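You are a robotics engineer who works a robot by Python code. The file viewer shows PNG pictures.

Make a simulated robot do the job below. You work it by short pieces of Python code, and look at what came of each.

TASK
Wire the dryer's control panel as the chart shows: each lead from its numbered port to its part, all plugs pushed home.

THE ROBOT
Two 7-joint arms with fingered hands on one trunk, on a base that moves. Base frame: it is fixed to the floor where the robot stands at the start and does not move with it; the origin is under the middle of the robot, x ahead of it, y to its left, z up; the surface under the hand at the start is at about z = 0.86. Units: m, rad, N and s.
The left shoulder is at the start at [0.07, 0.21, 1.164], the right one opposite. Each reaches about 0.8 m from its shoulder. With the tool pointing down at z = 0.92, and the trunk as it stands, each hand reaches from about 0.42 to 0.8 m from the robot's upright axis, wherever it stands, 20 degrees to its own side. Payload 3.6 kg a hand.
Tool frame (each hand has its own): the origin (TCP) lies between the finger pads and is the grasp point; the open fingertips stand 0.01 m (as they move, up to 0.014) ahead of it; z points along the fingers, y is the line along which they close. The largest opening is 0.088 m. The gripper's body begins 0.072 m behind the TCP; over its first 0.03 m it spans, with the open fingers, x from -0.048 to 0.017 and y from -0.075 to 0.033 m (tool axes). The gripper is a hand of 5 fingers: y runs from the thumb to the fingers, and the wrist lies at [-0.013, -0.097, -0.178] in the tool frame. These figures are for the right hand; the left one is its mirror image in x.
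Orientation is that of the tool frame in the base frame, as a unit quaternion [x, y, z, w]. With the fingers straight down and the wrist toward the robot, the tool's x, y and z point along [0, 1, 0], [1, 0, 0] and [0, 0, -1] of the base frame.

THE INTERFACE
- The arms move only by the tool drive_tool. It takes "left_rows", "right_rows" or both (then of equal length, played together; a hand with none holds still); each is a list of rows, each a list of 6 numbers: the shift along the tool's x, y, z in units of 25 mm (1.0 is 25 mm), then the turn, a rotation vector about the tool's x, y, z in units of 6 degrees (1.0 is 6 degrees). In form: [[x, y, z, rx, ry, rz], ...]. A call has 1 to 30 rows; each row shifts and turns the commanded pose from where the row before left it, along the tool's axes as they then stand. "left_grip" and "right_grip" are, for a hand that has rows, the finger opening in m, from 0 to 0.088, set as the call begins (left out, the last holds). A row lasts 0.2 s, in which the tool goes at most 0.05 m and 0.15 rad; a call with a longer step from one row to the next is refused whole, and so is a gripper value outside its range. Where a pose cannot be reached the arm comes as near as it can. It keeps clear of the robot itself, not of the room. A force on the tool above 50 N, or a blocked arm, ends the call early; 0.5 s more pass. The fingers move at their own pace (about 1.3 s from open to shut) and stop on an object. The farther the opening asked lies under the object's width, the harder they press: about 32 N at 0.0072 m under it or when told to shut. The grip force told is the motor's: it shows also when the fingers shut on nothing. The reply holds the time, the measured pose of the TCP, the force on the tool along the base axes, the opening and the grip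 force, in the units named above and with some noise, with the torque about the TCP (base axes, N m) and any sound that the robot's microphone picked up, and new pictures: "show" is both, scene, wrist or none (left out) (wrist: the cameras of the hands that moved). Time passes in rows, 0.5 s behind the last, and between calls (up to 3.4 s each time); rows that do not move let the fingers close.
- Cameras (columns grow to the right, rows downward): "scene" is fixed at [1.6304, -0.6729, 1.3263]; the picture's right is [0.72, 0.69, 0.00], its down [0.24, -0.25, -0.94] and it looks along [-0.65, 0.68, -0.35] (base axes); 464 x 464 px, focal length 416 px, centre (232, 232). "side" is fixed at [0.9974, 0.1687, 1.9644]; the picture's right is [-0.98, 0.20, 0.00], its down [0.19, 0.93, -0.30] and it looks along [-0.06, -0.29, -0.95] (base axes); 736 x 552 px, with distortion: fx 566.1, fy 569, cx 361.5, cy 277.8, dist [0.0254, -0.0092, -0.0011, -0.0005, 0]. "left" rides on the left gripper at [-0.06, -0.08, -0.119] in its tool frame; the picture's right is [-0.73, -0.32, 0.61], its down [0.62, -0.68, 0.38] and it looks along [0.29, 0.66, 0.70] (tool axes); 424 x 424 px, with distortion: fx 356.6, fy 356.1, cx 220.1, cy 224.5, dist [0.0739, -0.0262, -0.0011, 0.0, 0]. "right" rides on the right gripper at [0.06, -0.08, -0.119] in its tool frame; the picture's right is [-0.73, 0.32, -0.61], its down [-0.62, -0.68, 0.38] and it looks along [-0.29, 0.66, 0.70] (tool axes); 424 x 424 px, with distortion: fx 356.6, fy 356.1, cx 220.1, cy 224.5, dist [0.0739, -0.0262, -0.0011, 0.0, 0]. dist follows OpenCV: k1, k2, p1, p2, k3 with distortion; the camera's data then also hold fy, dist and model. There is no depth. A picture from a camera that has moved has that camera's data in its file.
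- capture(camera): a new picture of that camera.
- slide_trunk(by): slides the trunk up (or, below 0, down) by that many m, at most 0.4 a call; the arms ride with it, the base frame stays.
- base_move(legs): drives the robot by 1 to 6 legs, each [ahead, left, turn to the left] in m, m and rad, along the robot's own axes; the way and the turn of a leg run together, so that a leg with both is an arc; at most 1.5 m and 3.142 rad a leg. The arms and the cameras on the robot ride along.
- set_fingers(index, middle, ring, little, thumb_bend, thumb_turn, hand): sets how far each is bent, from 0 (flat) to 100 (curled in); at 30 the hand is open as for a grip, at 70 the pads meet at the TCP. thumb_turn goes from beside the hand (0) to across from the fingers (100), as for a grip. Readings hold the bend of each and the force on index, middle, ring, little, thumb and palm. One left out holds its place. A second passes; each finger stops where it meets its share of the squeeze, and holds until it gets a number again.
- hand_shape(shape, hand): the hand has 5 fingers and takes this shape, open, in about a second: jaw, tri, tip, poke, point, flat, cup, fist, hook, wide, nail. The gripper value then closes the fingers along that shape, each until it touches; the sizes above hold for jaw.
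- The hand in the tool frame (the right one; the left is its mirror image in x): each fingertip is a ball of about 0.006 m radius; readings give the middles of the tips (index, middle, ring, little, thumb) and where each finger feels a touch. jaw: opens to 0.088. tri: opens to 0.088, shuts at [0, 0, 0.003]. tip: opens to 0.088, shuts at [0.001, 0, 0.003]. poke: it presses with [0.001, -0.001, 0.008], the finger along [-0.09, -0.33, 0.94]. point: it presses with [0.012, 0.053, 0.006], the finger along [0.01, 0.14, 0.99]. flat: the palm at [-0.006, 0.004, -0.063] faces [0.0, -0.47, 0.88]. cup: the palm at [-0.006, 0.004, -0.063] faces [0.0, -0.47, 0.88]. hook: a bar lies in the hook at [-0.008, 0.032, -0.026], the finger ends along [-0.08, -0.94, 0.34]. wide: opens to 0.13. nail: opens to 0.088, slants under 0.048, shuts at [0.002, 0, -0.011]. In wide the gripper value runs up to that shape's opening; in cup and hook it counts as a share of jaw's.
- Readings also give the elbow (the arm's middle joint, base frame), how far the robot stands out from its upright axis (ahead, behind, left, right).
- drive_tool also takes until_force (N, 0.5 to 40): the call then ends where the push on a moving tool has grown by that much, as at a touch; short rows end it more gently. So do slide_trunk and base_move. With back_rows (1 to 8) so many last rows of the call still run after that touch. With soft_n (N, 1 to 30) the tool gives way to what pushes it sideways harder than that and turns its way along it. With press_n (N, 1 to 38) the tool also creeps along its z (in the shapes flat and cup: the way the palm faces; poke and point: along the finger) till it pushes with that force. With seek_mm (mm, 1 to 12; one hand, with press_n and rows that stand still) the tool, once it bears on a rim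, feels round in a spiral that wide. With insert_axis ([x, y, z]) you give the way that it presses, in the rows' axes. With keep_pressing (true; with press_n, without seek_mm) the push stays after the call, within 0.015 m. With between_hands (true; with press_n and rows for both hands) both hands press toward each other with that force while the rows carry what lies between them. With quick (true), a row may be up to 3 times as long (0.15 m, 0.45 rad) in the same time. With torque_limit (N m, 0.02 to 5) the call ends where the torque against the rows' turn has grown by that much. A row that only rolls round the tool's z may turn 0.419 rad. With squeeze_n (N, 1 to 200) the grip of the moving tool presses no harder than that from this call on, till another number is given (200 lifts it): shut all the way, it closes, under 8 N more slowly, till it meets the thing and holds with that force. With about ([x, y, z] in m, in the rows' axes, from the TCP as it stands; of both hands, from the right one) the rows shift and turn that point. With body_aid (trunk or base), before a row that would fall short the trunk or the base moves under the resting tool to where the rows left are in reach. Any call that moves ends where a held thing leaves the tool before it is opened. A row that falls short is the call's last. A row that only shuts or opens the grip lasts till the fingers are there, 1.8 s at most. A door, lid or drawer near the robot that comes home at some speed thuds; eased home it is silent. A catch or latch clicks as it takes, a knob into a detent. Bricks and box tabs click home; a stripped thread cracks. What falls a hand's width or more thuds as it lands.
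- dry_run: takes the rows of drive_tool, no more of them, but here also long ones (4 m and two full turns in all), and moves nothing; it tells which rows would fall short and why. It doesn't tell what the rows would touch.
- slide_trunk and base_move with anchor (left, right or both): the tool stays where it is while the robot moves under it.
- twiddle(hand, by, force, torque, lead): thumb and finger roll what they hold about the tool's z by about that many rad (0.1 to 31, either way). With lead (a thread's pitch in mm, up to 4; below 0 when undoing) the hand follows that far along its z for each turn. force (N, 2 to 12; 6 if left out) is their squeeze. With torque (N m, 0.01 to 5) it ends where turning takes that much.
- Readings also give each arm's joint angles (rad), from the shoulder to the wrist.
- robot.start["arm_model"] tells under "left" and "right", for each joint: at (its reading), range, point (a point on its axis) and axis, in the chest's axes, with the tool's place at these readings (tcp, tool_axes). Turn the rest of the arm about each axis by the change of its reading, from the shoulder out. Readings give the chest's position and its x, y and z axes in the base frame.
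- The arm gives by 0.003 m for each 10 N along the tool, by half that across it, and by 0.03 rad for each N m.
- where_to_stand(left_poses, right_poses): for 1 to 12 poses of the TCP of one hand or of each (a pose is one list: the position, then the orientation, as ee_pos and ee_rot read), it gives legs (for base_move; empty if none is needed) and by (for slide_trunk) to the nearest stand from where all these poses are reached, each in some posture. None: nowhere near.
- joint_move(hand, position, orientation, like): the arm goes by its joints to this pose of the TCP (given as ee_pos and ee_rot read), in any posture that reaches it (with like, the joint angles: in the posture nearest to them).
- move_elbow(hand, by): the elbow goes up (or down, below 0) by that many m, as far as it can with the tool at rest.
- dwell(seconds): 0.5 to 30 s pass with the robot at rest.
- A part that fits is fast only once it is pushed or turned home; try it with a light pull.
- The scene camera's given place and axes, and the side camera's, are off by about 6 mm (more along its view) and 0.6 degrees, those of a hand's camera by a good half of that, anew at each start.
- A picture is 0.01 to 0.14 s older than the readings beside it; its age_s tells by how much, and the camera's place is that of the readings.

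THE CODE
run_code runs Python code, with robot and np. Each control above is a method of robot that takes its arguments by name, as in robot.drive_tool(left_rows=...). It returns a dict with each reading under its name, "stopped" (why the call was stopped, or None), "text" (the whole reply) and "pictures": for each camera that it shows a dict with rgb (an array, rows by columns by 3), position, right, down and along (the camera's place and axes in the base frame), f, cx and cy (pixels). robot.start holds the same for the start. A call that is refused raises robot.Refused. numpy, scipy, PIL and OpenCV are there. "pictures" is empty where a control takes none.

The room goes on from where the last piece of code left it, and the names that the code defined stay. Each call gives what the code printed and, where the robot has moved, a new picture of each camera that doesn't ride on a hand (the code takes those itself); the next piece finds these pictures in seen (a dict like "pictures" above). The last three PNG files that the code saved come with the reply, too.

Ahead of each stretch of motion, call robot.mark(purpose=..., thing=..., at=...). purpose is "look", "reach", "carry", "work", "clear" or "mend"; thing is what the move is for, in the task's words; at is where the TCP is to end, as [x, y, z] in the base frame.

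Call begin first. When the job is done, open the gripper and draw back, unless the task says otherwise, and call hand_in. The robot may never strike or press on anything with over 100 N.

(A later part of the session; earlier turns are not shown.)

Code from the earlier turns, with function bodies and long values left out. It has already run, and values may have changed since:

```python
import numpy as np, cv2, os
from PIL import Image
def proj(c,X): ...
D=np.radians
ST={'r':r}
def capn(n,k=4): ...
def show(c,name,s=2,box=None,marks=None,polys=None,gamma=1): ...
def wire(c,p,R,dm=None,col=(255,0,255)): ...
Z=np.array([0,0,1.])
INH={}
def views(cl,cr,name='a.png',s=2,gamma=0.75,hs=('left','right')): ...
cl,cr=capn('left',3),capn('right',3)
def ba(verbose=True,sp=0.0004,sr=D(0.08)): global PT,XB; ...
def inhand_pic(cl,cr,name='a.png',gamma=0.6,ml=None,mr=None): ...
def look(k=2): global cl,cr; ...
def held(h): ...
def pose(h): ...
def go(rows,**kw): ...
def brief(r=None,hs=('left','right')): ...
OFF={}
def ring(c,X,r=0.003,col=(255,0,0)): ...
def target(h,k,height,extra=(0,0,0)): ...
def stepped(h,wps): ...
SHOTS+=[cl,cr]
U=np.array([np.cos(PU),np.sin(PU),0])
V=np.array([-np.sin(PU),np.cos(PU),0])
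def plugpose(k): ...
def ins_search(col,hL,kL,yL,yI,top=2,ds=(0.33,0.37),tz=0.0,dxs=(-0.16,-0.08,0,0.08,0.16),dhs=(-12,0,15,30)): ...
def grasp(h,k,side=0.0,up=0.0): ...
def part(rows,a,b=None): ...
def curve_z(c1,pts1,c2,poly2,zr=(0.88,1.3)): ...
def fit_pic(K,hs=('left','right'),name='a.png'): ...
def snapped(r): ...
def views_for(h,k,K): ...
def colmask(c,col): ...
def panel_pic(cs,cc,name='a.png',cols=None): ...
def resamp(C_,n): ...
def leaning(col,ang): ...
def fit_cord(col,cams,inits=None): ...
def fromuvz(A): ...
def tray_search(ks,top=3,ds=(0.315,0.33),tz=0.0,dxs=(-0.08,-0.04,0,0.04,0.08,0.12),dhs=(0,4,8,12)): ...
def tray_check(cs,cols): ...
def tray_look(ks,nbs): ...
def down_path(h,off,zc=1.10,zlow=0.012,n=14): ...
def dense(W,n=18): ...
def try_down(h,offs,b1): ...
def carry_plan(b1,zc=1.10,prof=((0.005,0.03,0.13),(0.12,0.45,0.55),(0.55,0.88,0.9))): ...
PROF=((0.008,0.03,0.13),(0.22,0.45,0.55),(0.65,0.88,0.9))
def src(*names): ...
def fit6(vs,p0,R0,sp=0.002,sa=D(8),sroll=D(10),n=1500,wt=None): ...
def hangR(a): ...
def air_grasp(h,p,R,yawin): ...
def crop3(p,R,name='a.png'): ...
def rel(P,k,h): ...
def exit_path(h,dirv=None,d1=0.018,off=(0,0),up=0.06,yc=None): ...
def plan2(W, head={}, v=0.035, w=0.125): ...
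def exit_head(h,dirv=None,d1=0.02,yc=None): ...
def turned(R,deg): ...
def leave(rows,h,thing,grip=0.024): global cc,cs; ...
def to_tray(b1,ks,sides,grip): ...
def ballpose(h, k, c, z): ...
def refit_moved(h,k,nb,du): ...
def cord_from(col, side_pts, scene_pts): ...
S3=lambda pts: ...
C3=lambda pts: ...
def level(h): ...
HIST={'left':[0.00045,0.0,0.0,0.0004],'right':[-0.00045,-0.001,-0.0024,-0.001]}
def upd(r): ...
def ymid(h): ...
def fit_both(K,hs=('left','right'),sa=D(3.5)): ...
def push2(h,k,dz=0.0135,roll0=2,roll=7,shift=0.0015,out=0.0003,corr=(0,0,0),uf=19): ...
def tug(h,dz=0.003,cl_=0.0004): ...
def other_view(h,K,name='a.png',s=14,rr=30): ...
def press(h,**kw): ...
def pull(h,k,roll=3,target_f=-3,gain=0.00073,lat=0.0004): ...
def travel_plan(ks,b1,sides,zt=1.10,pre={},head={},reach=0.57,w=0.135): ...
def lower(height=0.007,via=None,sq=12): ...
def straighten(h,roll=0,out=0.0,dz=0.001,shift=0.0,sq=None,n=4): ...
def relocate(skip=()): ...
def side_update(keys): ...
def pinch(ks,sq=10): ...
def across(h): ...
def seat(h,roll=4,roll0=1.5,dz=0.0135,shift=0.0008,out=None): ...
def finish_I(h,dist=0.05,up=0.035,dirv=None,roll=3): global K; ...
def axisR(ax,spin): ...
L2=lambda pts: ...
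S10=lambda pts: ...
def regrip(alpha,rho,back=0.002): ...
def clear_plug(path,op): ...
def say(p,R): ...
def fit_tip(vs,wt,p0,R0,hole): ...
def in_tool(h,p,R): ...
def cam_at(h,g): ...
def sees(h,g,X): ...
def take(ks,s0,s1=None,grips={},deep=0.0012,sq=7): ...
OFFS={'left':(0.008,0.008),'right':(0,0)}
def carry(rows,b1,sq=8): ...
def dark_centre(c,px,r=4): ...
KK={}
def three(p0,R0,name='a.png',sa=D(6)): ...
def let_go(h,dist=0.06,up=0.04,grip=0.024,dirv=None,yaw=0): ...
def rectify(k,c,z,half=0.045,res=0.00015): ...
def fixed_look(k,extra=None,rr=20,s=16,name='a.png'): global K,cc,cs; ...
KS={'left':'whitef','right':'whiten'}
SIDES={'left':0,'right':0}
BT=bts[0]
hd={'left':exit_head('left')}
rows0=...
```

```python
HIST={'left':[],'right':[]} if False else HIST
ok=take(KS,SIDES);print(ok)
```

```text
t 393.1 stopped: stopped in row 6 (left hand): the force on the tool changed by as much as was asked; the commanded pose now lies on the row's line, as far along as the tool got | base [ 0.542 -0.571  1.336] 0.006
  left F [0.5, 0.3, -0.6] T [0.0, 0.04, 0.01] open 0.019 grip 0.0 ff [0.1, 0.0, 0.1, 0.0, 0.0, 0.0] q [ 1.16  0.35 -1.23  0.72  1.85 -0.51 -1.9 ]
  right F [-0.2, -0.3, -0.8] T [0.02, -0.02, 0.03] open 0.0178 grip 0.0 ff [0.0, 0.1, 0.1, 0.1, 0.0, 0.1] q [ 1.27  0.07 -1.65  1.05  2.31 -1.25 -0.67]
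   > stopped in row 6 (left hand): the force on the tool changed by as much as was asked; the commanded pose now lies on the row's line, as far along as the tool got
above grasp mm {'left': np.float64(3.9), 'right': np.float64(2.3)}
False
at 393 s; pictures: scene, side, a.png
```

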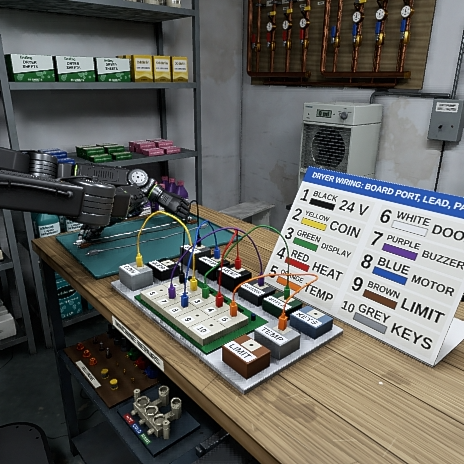

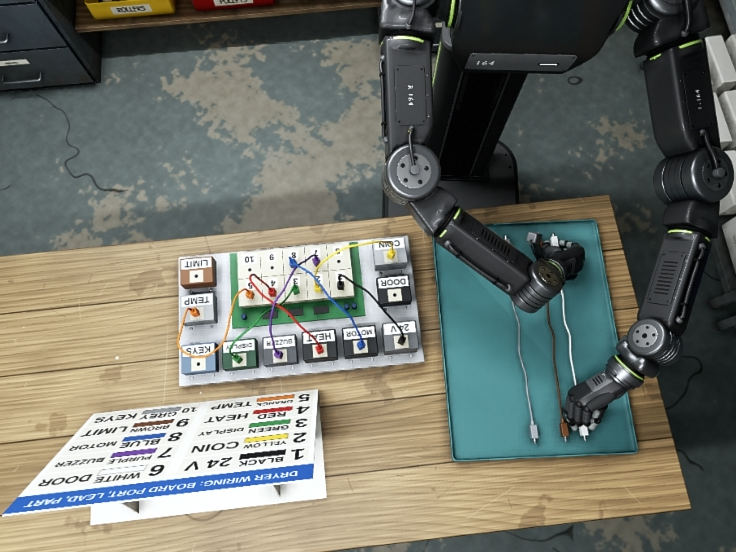

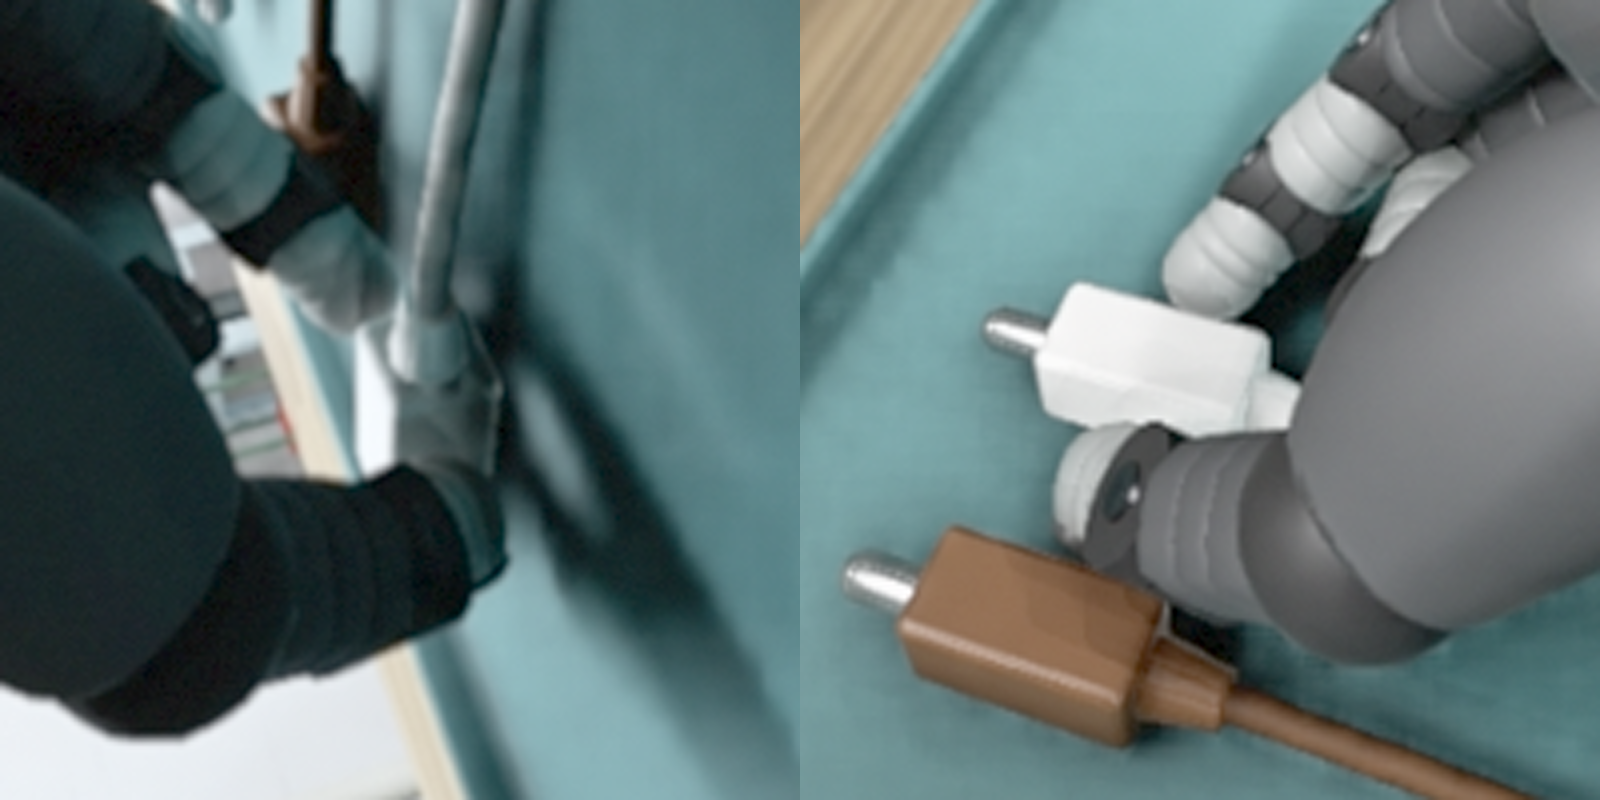

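```python
look(4);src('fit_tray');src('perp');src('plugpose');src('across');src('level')
for h,k in KS.items():
    p,R=pose(h);c,Rp=plugpose(k)
    print(h,[np.round((p+OFF[h]+R@np.array(ST['r'][h+'_fingertips'][i])-np.r_[c[:2],0.8692])@Rp*1000,1) for i in range(5)],np.round(Rp,2).tolist(),ST['r'][h+'_ee_pos'],p)
tray_look(KS,['brown'])
```

```text
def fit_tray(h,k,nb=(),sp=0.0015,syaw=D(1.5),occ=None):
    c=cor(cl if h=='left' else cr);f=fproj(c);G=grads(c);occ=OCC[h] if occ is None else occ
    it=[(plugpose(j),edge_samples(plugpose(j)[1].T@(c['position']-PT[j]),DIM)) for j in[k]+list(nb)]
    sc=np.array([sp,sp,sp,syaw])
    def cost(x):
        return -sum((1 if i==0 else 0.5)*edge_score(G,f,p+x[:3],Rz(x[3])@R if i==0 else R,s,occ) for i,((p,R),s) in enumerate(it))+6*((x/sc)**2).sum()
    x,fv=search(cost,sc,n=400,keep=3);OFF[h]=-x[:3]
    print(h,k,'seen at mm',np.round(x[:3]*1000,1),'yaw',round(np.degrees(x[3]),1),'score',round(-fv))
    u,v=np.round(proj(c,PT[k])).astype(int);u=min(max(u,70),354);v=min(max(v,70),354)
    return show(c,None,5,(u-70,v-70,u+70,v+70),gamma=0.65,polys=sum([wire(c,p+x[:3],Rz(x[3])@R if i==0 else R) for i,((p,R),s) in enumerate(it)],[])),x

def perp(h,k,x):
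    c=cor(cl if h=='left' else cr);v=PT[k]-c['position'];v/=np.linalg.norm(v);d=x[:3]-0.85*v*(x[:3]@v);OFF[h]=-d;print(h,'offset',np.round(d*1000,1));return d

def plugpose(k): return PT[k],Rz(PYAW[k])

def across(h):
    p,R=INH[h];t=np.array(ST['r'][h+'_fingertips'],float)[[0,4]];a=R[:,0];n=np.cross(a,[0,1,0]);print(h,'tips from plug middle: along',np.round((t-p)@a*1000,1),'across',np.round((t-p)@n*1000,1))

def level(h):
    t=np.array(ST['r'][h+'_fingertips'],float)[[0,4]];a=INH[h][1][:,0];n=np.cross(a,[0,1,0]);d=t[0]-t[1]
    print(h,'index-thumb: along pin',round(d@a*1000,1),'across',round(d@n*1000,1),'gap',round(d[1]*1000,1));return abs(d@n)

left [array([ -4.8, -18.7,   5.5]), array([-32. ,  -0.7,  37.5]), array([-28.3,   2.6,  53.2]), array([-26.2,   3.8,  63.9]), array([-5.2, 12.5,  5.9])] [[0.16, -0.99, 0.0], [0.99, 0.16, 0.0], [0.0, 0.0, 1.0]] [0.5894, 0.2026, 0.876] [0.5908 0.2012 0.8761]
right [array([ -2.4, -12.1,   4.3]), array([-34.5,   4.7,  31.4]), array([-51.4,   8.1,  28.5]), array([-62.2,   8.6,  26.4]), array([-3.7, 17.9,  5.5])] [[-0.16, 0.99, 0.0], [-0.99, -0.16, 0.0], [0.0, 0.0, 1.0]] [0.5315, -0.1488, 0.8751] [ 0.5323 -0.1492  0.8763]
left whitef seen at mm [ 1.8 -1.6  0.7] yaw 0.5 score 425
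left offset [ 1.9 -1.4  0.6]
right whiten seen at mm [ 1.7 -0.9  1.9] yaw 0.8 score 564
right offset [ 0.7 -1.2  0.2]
at 393 s; pictures: a.png
```

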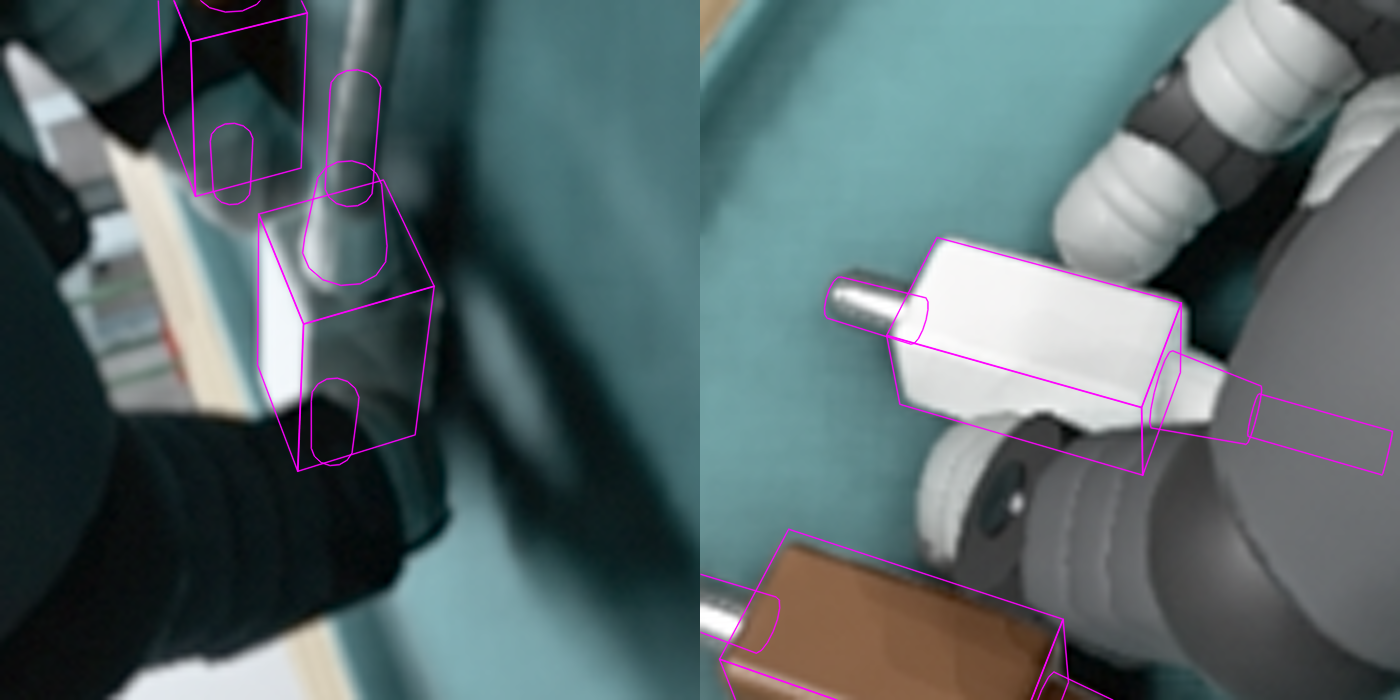

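```python
rows={}
for h,k in KS.items():
    p,R=pose(h);g,Rg=grasp(h,k);g=g-OFF[h]-Z*(0.0002 if k[-1]=='f' else 0.0010);print(h,(g-p)*1000)
    rows.update(stepped(h,[(np.r_[(p+(g-p)*a)[:2],p[2]+(g[2]-p[2])*b],Rg) for a,b in((0.7,0.3),(1,0.6),(1,0.85),(1,1))]))
r=go(rows,until_force=7);brief()
print({h:round((pose(h)[0][2]+OFF[h][2]-grasp(h,KS[h])[0][2])*1000,1) for h in KS})
look(4);tray_look(KS,['brown'])
for h,k in KS.items():
    p,R=pose(h);c,Rp=plugpose(k)
    print(h,[np.round((p+OFF[h]+R@np.array(ST['r'][h+'_fingertips'][i])-np.r_[c[:2],0.8692])@Rp*1000,1) for i in (0,4)])
```

```text
left [-0.7639  0.648  -3.1531]
right [-0.0004  0.4205 -3.6707]
t 394.4 stopped: None | base [ 0.542 -0.57   1.336] 0.005
  left F [0.2, -1.1, 1.5] T [0.0, -0.02, -0.04] open 0.0191 grip 0.0 ff [1.3, 0.0, 0.0, 0.0, 0.3, 0.0] q [ 1.15  0.34 -1.21  0.71  1.86 -0.5  -1.94]
  right F [1.1, 0.8, 3.7] T [-0.01, -0.03, 0.04] open 0.0186 grip 0.1 ff [0.4, 0.0, 0.0, 0.1, 3.3, 0.1] q [ 1.27  0.07 -1.65  1.05  2.3  -1.24 -0.67]
   > left_touch: [[-0.0031, 0.0165, 0.0098], -, -, -, [-0.0026, -0.0194, 0.0105]]
   > right_touch: [[-0.0039, 0.0154, 0.0093], -, -, -, [-0.0039, -0.0174, 0.0083]]
{'left': np.float64(-1.4), 'right': np.float64(0.3)}
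left whitef seen at mm [ 0.7 -1.2 -0.7] yaw 0.0 score 434
left offset [ 0.9 -0.9 -0.8]
right whiten seen at mm [ 0.7 -0.3  2.1] yaw 1.2 score 579
right offset [-0.3 -0.6  0.6]
left [array([ -2.5, -15.7,   1.6]), array([-2.9, 15.5,  2. ])]
right [array([ -3.7, -15.3,   1.9]), array([-3.1, 15.1,  3.1])]
at 394 s; pictures: scene, side, a.png
```

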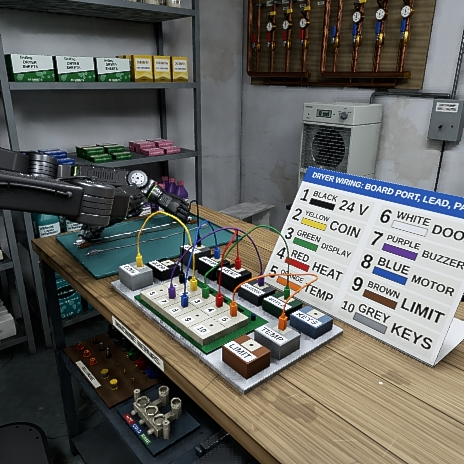

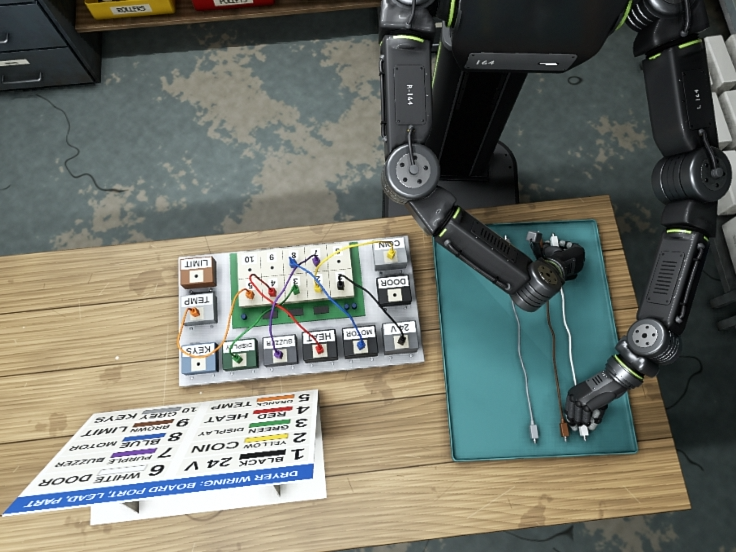

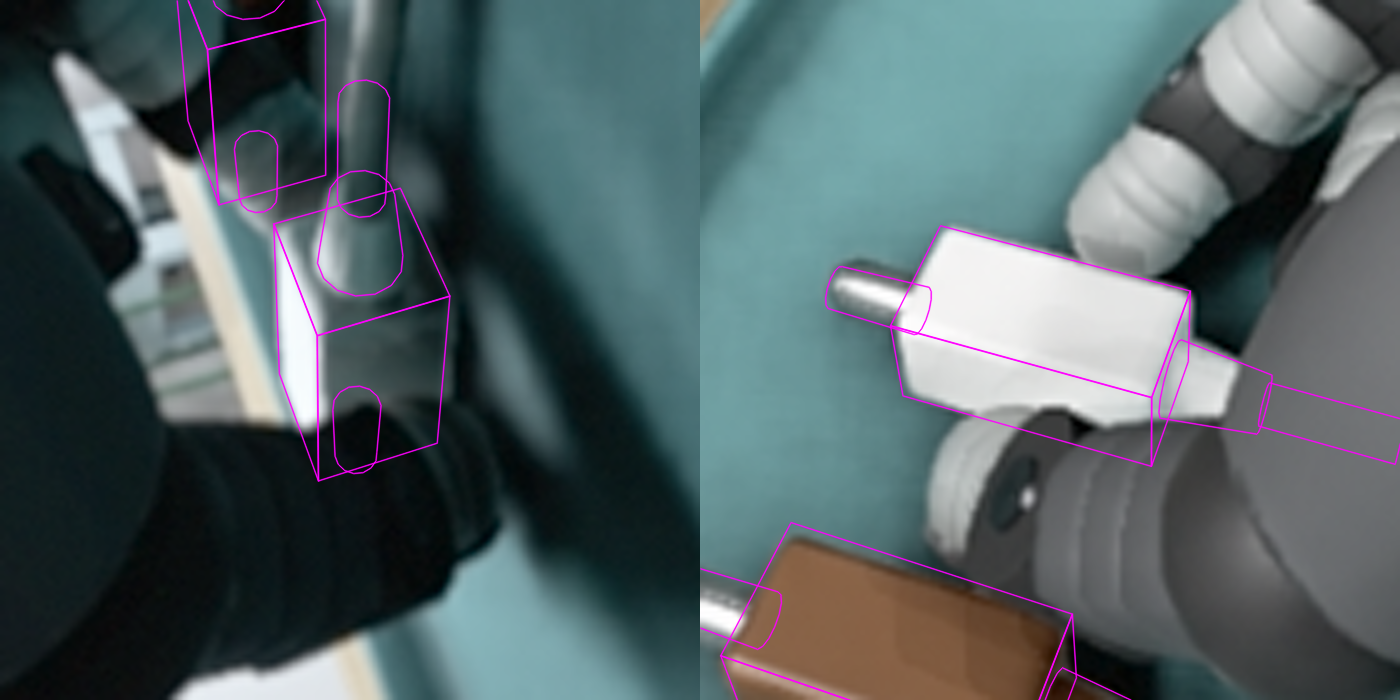

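```python
pinch(KS,7);look(4);inhand_pic(cl,cr,gamma=0.55);[across(h) for h in KS]
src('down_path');print(OFFS,PROF)
```

```text
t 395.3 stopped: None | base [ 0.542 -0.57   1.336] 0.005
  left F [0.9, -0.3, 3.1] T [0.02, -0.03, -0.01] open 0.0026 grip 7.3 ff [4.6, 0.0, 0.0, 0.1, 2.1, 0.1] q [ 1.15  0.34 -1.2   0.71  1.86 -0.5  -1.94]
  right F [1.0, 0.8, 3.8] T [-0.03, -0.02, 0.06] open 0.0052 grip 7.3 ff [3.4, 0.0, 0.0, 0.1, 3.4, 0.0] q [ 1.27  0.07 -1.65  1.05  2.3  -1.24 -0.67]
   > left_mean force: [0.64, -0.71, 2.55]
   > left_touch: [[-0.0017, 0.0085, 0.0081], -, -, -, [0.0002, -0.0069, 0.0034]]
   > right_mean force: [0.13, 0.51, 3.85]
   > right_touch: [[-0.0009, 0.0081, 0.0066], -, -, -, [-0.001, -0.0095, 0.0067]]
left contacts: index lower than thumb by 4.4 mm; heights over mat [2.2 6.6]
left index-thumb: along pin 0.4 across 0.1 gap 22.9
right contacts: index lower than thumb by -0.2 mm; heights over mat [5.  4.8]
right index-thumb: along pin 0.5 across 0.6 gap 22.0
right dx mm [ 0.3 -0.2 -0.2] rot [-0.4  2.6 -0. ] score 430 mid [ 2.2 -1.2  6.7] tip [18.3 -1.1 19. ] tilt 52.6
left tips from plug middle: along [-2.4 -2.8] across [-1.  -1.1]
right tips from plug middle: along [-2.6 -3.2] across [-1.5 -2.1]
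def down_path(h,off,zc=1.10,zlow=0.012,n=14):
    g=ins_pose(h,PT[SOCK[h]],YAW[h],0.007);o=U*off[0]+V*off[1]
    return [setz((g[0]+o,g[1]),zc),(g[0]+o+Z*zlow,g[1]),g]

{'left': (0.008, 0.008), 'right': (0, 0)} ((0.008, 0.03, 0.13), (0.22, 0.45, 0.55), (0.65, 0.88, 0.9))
at 395 s; pictures: scene, side, a.png
```

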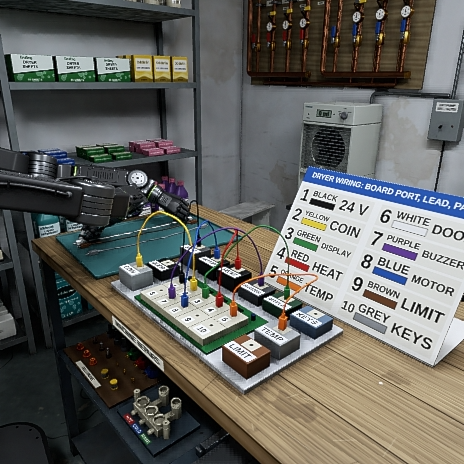

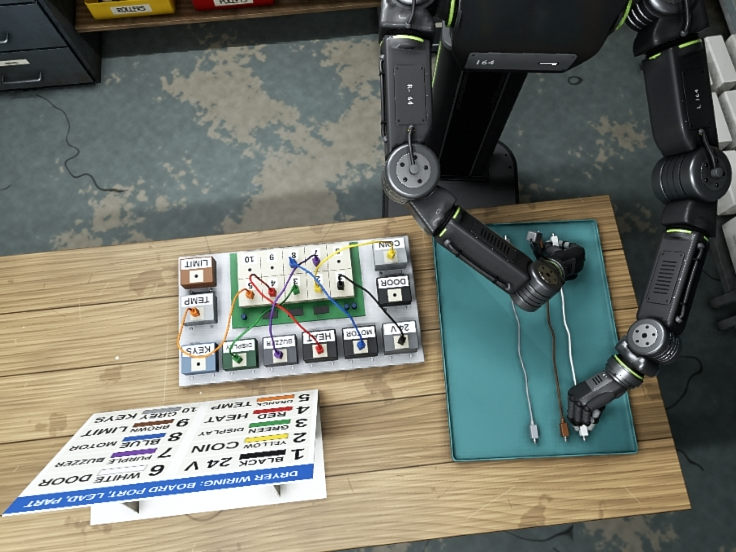

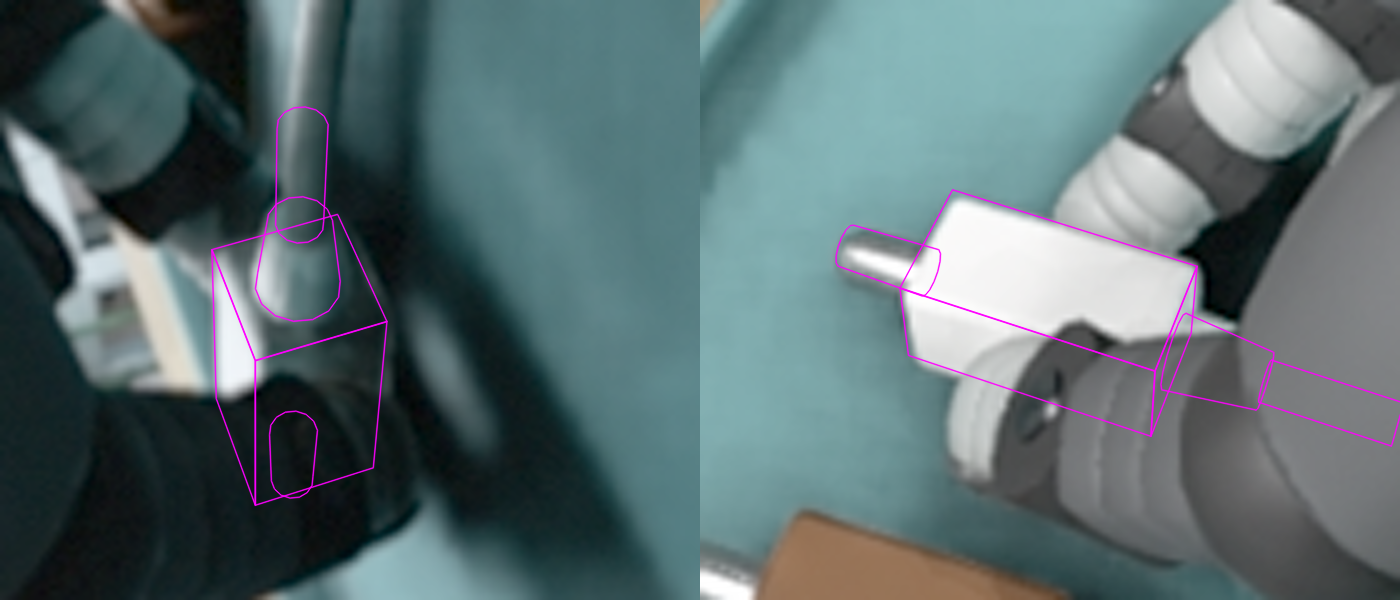

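```python
SOCK={'left':'DOOR','right':'6'};YAW={'left':D(22),'right':D(90)}
bs=ins_search('white','left','DOOR',22,90,top=4,ds=(0.37,0.39,0.41),dxs=(-0.12,-0.08,-0.04,0),dhs=(8,15,22))
B1=bs[0]
try_down('left',[(0,0),(-0.01,0),(-0.02,0),(-0.02,0.01)],B1);try_down('right',[(0,0),(0,-0.01),(0,-0.02),(0,-0.03)],B1)
```

```text
lL DOOR 22, rI 6 90: n34 mg 0.41 d0.41 dx0 dh8 [ 0.885 -0.703  1.335] hands 101 st 1524V 23plate | L  | I 
lL DOOR 22, rI 6 90: n34 mg 0.44 d0.39 dx0 dh15 [ 0.887 -0.683  1.213] hands 101 st 1524V 23plate | L  | I 
lL DOOR 22, rI 6 90: n34 mg 0.52 d0.41 dx0 dh15 [ 0.885 -0.703  1.213] hands 101 st 1524V 23plate | L  | I 
lL DOOR 22, rI 6 90: n34 mg 0.38 d0.41 dx-0.04 dh8 [ 0.845 -0.699  1.335] hands 101 st 1524V 23plate | L  | I 
left off (0, 0) ik 0 static 2324V
left off (-0.01, 0) ik 0 static 2324V
left off (-0.02, 0) ik 0 static 2324V
left off (-0.02, 0.01) ik 0 static 2324V
right off (0, 0) ik 0 static 26plate
right off (0, -0.01) ik 0 static 26plate
right off (0, -0.02) ik 0 static 26plate
right off (0, -0.03) ik 0 static 26plate
at 395 s; pictures: none, as the robot has not moved
```

```python
OFFS={'left':(-0.005,0.0),'right':(0,-0.008)}
rows,ok=carry_plan(B1,prof=PROF);print(ok,len(rows['left_rows']));print(np.round(np.array(rows['left_rows'])[:4],2));print(np.round(np.array(rows['right_rows'])[:4],2))
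```

```text
-- lift
left: ik 0 static 45 table/thumb@2
right: ik 0 static 44 table/thumb@2 
hands 108@5
cord [0.326 0.314 0.298 0.283 0.266 0.239 0.213 0.191 0.151 0.139] angle [ 0.  8. 19. 30. 41. 52. 64. 75. 86. 90.]
-- drive [-0.049 -0.365 -0.001] least edge distance 0.311
left: ik 0 static 177 24V/index@12
right: ik 0 static 178 COIN/index@9 
hands 115@4
-- down
left: ik 0 static 15 24V/curl@12
right: ik 0 static 28 plate/index@12 
hands 105@12
dry 19 rows: every row is in reach
True 19
[[ 0.26 -0.   -0.24  0.01 -0.12 -0.12]
 [ 0.63 -0.01 -0.66  0.04 -0.47 -0.47]
 [ 0.3  -0.03 -0.57  0.07 -0.77 -0.77]
 [ 0.22 -0.01 -0.57  0.07 -0.8  -0.8 ]]
[[ 0.18 -0.01 -0.23  0.   -0.12 -0.  ]
 [ 0.48 -0.03 -0.66  0.   -0.45 -0.02]
 [ 0.29 -0.08 -0.56  0.   -0.84 -0.03]
 [ 0.19 -0.1  -0.53  0.   -0.94 -0.04]]
at 395 s; pictures: scene, side
```

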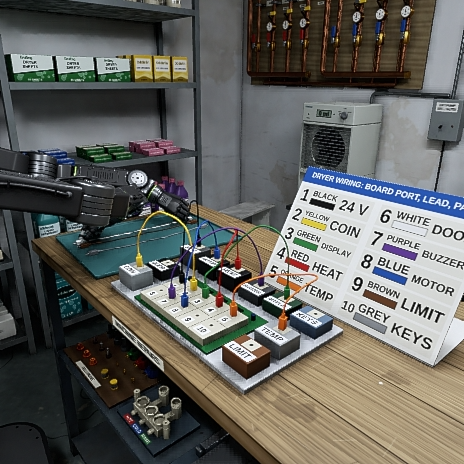

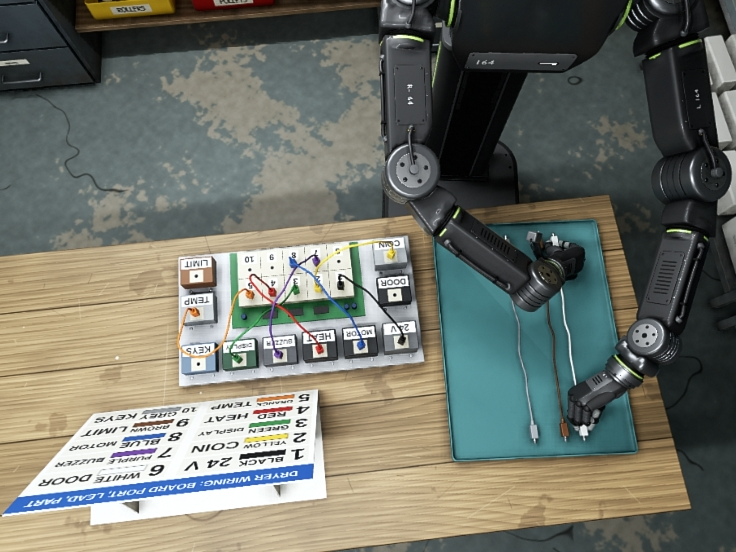

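```python
def soft_start(rows,dz=(0.0006,0.0007)):
    out={}
    for h in('left','right'):
        R=pose(h)[1];rr=[list(x) for x in rows[h+'_rows']];pre=[list(np.r_[R.T@Z*d/0.025,0,0,0]) for d in dz]
        rr[0]=list(np.array(rr[0])-np.sum(pre,0));out[h+'_rows']=pre+rr
    return out
K=carry(soft_start(rows),B1)
```

```text
t 400.1 stopped: None | base [ 0.541 -0.571  1.336] 0.009
  left F [0.0, 0.2, 0.0] T [-0.01, -0.03, 0.0] open 0.0036 grip 3.7 ff [4.3, 0.1, 0.0, 0.1, 4.1, 0.1] q [ 1.61  0.98 -1.45  1.61  1.93 -0.86  0.52]
  right F [-0.6, 0.7, -0.2] T [0.02, 0.05, 0.02] open 0.0083 grip 3.6 ff [3.8, 0.1, 0.0, 0.0, 3.8, 0.1] q [ 1.89  0.61 -1.75  2.13  0.9  -0.67 -0.06]
   > left_touch: [[-0.0011, 0.0057, 0.0041], -, -, -, [-0.0006, -0.0074, 0.0028]]
   > right_touch: [[0.0005, 0.0059, 0.0038], -, -, -, [0.0012, -0.006, 0.0025]]
left index-thumb: along pin 0.2 across 1.6 gap 21.8
right index-thumb: along pin 0.2 across 1.1 gap 20.9
t 403.0 stopped: None | base [ 0.892 -0.705  1.332] 0.007
  left F [0.0, -0.1, 0.7] T [-0.01, -0.01, -0.01] open 0.0038 grip 3.6 ff [4.2, 0.0, 0.0, 0.0, 4.3, 0.0] q [ 1.61  0.97 -1.45  1.61  1.93 -0.87  0.52]
  right F [0.4, 0.7, -0.1] T [0.0, 0.0, 0.01] open 0.0073 grip 3.9 ff [3.4, 0.0, 0.0, 0.1, 3.5, 0.0] q [ 1.89  0.61 -1.75  2.13  0.9  -0.67 -0.06]
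   > left_touch: [[-0.001, 0.0047, 0.0035], -, -, -, [-0.0004, -0.0069, 0.0033]]
   > right_touch: [[0.0007, 0.0056, 0.0041], -, -, -, [0.002, -0.0061, 0.0028]]
left index-thumb: along pin 1.0 across 1.6 gap 21.7
right index-thumb: along pin -0.6 across 2.3 gap 20.4
180 left 
181 right DOOR:[-1.6 -0.5] q0.91
left no holes seen
right true-minus-assumed TCP mm [-0.3  0.5  0.9] res 0.2
1 view left dx mm [-1.2  0.3 -0.4] rot [-0.3 -1.  -0.2] score 318 mid [-0.3 -0.6  5.9] tip [12.5 -0.6 21.7] tilt 39.0
1 view right dx mm [ 0.4 -0.2 -1. ] rot [ 1.3  0.9 -0.9] score 293 mid [ 2.7 -1.   5.6] tip [19.  -1.4 17.7] tilt 53.5
left tips from plug middle: along [-1.5 -2.5] across [-0.1 -1.7]
right tips from plug middle: along [-3.7 -2.6] across [-0.3 -2.6]
at 403 s; pictures: scene, side, a.png
```

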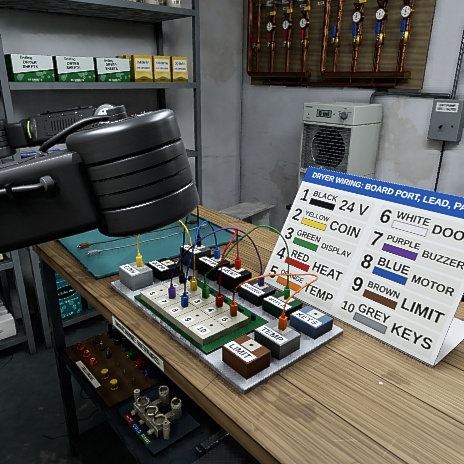

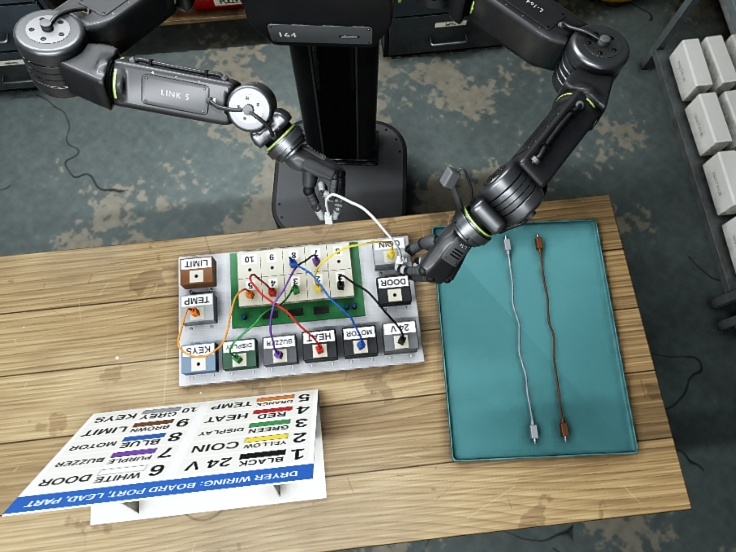

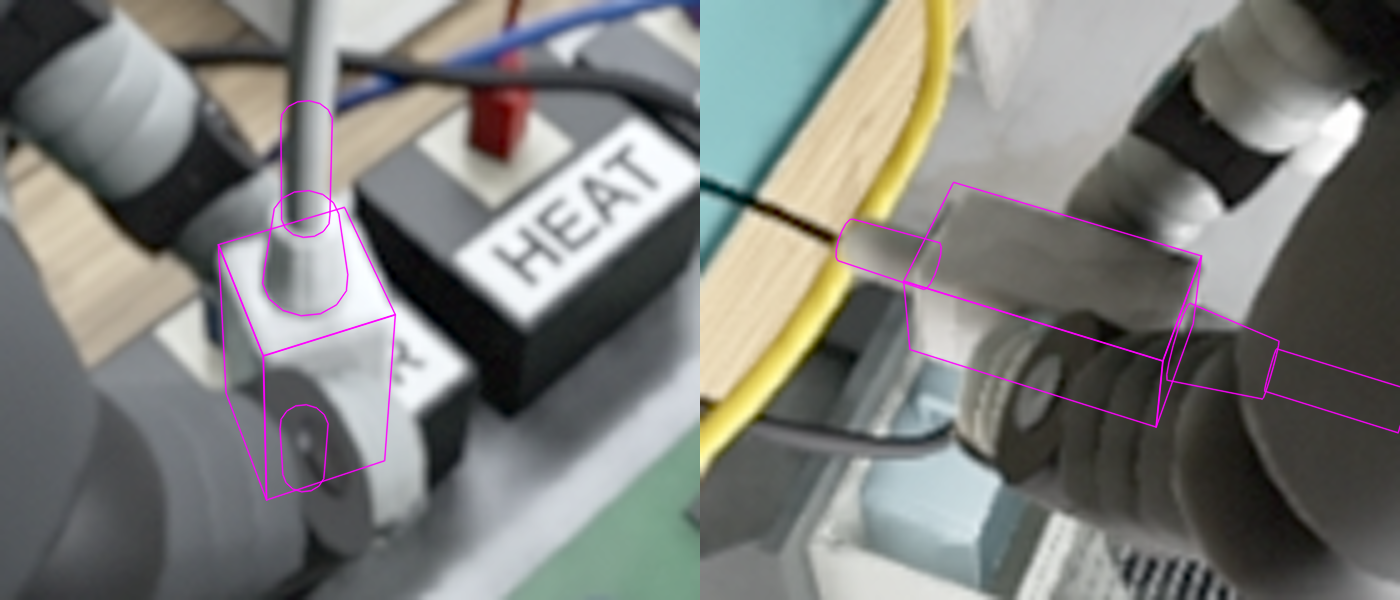

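```python
via={h:[(target(h,SOCK[h],0.007)[0]+U*OFFS[h][0]+V*OFFS[h][1]+Z*0.03,target(h,SOCK[h],0.007)[1])] for h in INH}
K=lower(via=via,sq=8);[across(h) for h in INH];views(cl,cr,'c.png')
```

```text
left: ik 0 static 22 24V/curl@7
right: ik 0 static 39 COIN/index@7 
hands 106@7
t 405.0 stopped: None | base [ 0.891 -0.706  1.332] 0.0
  left F [0.0, -0.6, 0.1] T [0.02, 0.0, -0.01] open 0.0038 grip 3.3 ff [4.4, 0.0, 0.0, 0.0, 4.4, 0.0] q [ 1.33  0.96 -1.53  1.57  1.89 -0.58  0.34]
  right F [1.2, -0.2, 0.0] T [-0.01, -0.02, 0.0] open 0.007 grip 3.3 ff [3.3, 0.1, 0.0, 0.0, 3.4, 0.1] q [ 1.39  0.58 -1.77  2.03  0.28 -0.63  0.09]
   > left_touch: [[0.0003, 0.005, 0.0038], -, -, -, [0.0004, -0.0073, 0.0027]]
   > right_touch: [[0.0017, 0.0064, 0.0034], -, -, -, [0.0008, -0.0058, 0.0025]]
left index-thumb: along pin 0.2 across 3.9 gap 19.9
right index-thumb: along pin -0.5 across 2.5 gap 20.7
182 left 
183 right 6:[-0.4  0.4] q0.83
left no holes seen
right true-minus-assumed TCP mm [-0.2 -0.1  0.1] res 0.0
1 view left dx mm [ 0.5  0.2 -0.3] rot [-0.1  0.2  0.7] score 316 mid [ 0.2 -0.9  5.6] tip [13.1 -0.6 21.4] tilt 39.2
1 view right dx mm [-1.1 -0.3  1.9] rot [ 0.3  2.5 -0.5] score 317 mid [ 1.7 -0.5  7.4] tip [18.5 -1.1 18.8] tilt 56.0
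left DOOR tip-hole mm [-1.2  0.1  8.6] axis [ 0.002  0.008 -1.   ]
right 6 tip-hole mm [-1.   0.8  7.8] axis [ 0.006 -0.048 -0.999]
left tips from plug middle: along [-1.5 -1.9] across [ 0.4 -3.5]
right tips from plug middle: along [-2.8 -2.1] across [-2.3 -4.8]
at 405 s; pictures: scene, side, a.png, c.png
```

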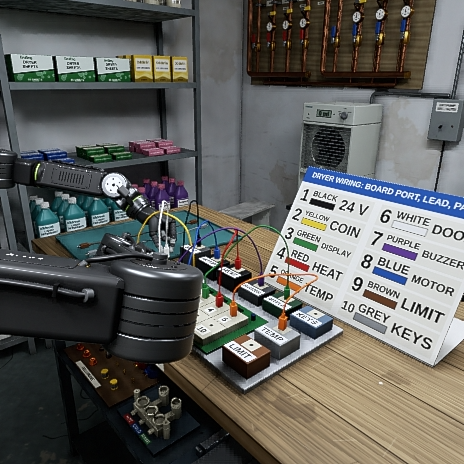

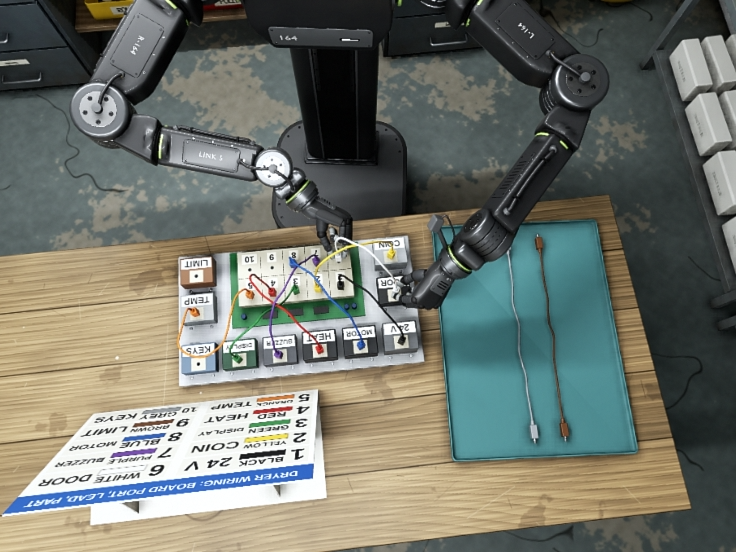

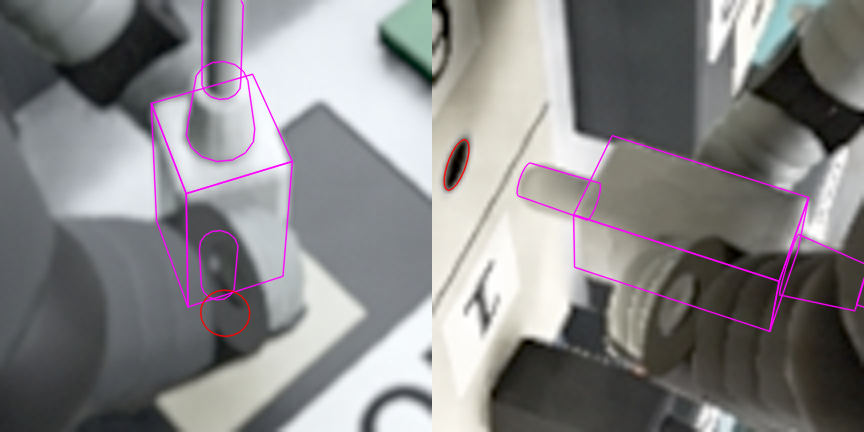

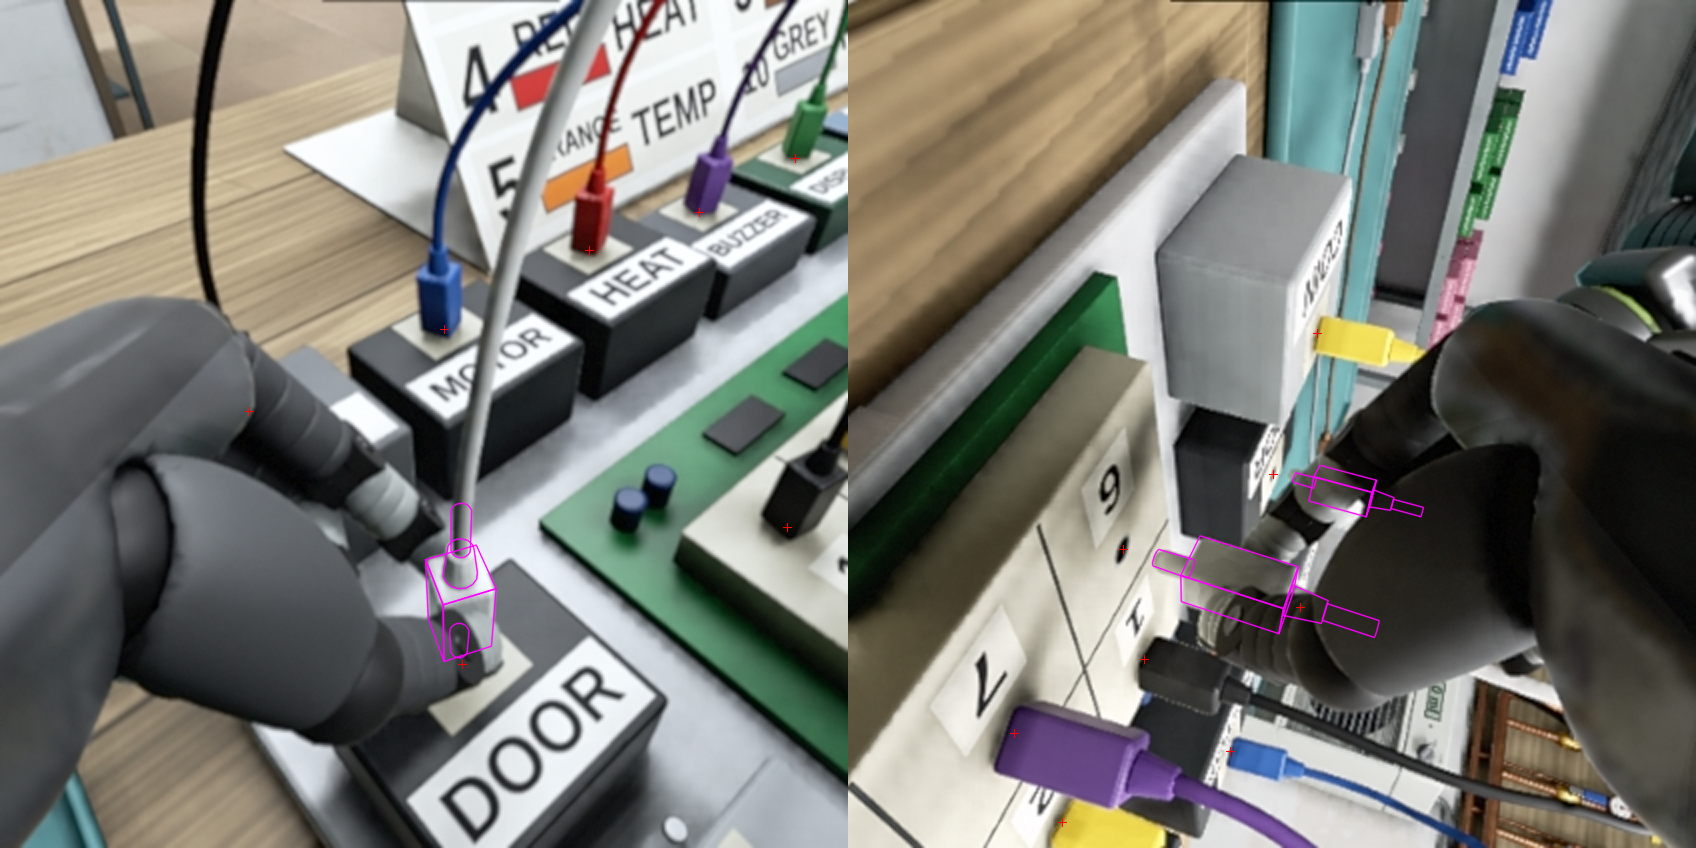

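```python
look(8);ims=[]
for c_ in (SHOTS[181],cr):
    ims.append(show(c_,None,8,(145,250,245,330),gamma=0.8))
Image.fromarray(np.hstack(ims)).save('a.png')
K=relocate(['DOOR']);cs=capn('side',10);KK['side']['rgb']=cs['rgb']
ims=[]
for h in('right','left'):
    p2,R2=held(h);p2=p2+OFF[h];k_=KK['side'];u,v=np.round(proj(k_,p2)).astype(int);rr=16;p,R=pose(h)
    tips=[p+OFF[h]+R@np.array(ST['r'][h+'_fingertips'][i]) for i in(0,4)]
    ims.append(show(k_,None,26,(u-rr,v-rr,u+rr,v+rr),gamma=1.3,polys=wire(k_,p2,R2)+[ring(k_,PT[SOCK[h]])],marks=[(proj(k_,t),) for t in tips]))
Image.fromarray(np.hstack(ims)).save('b.png')
print(ST['r']['right_fingertips'],ST['r']['left_fingertips'])
```

```text
184 left 
185 right 6:[-0.4  0.4] q0.83
left no holes seen
right true-minus-assumed TCP mm [-0.2 -0.1  0.1] res 0.0
[[0.0009, 0.0101, 0.0041], [-0.0075, -0.003, -0.0461], [-0.0213, -0.0045, -0.0519], [-0.0315, -0.0053, -0.057], [0.0024, -0.0106, 0.0021]] [[-0.0011, 0.0093, 0.0047], [0.0064, -0.0016, -0.0461], [0.0207, -0.0036, -0.0528], [0.0294, -0.0057, -0.0576], [0.0018, -0.0106, 0.0021]]
at 405 s; pictures: a.png, b.png
```

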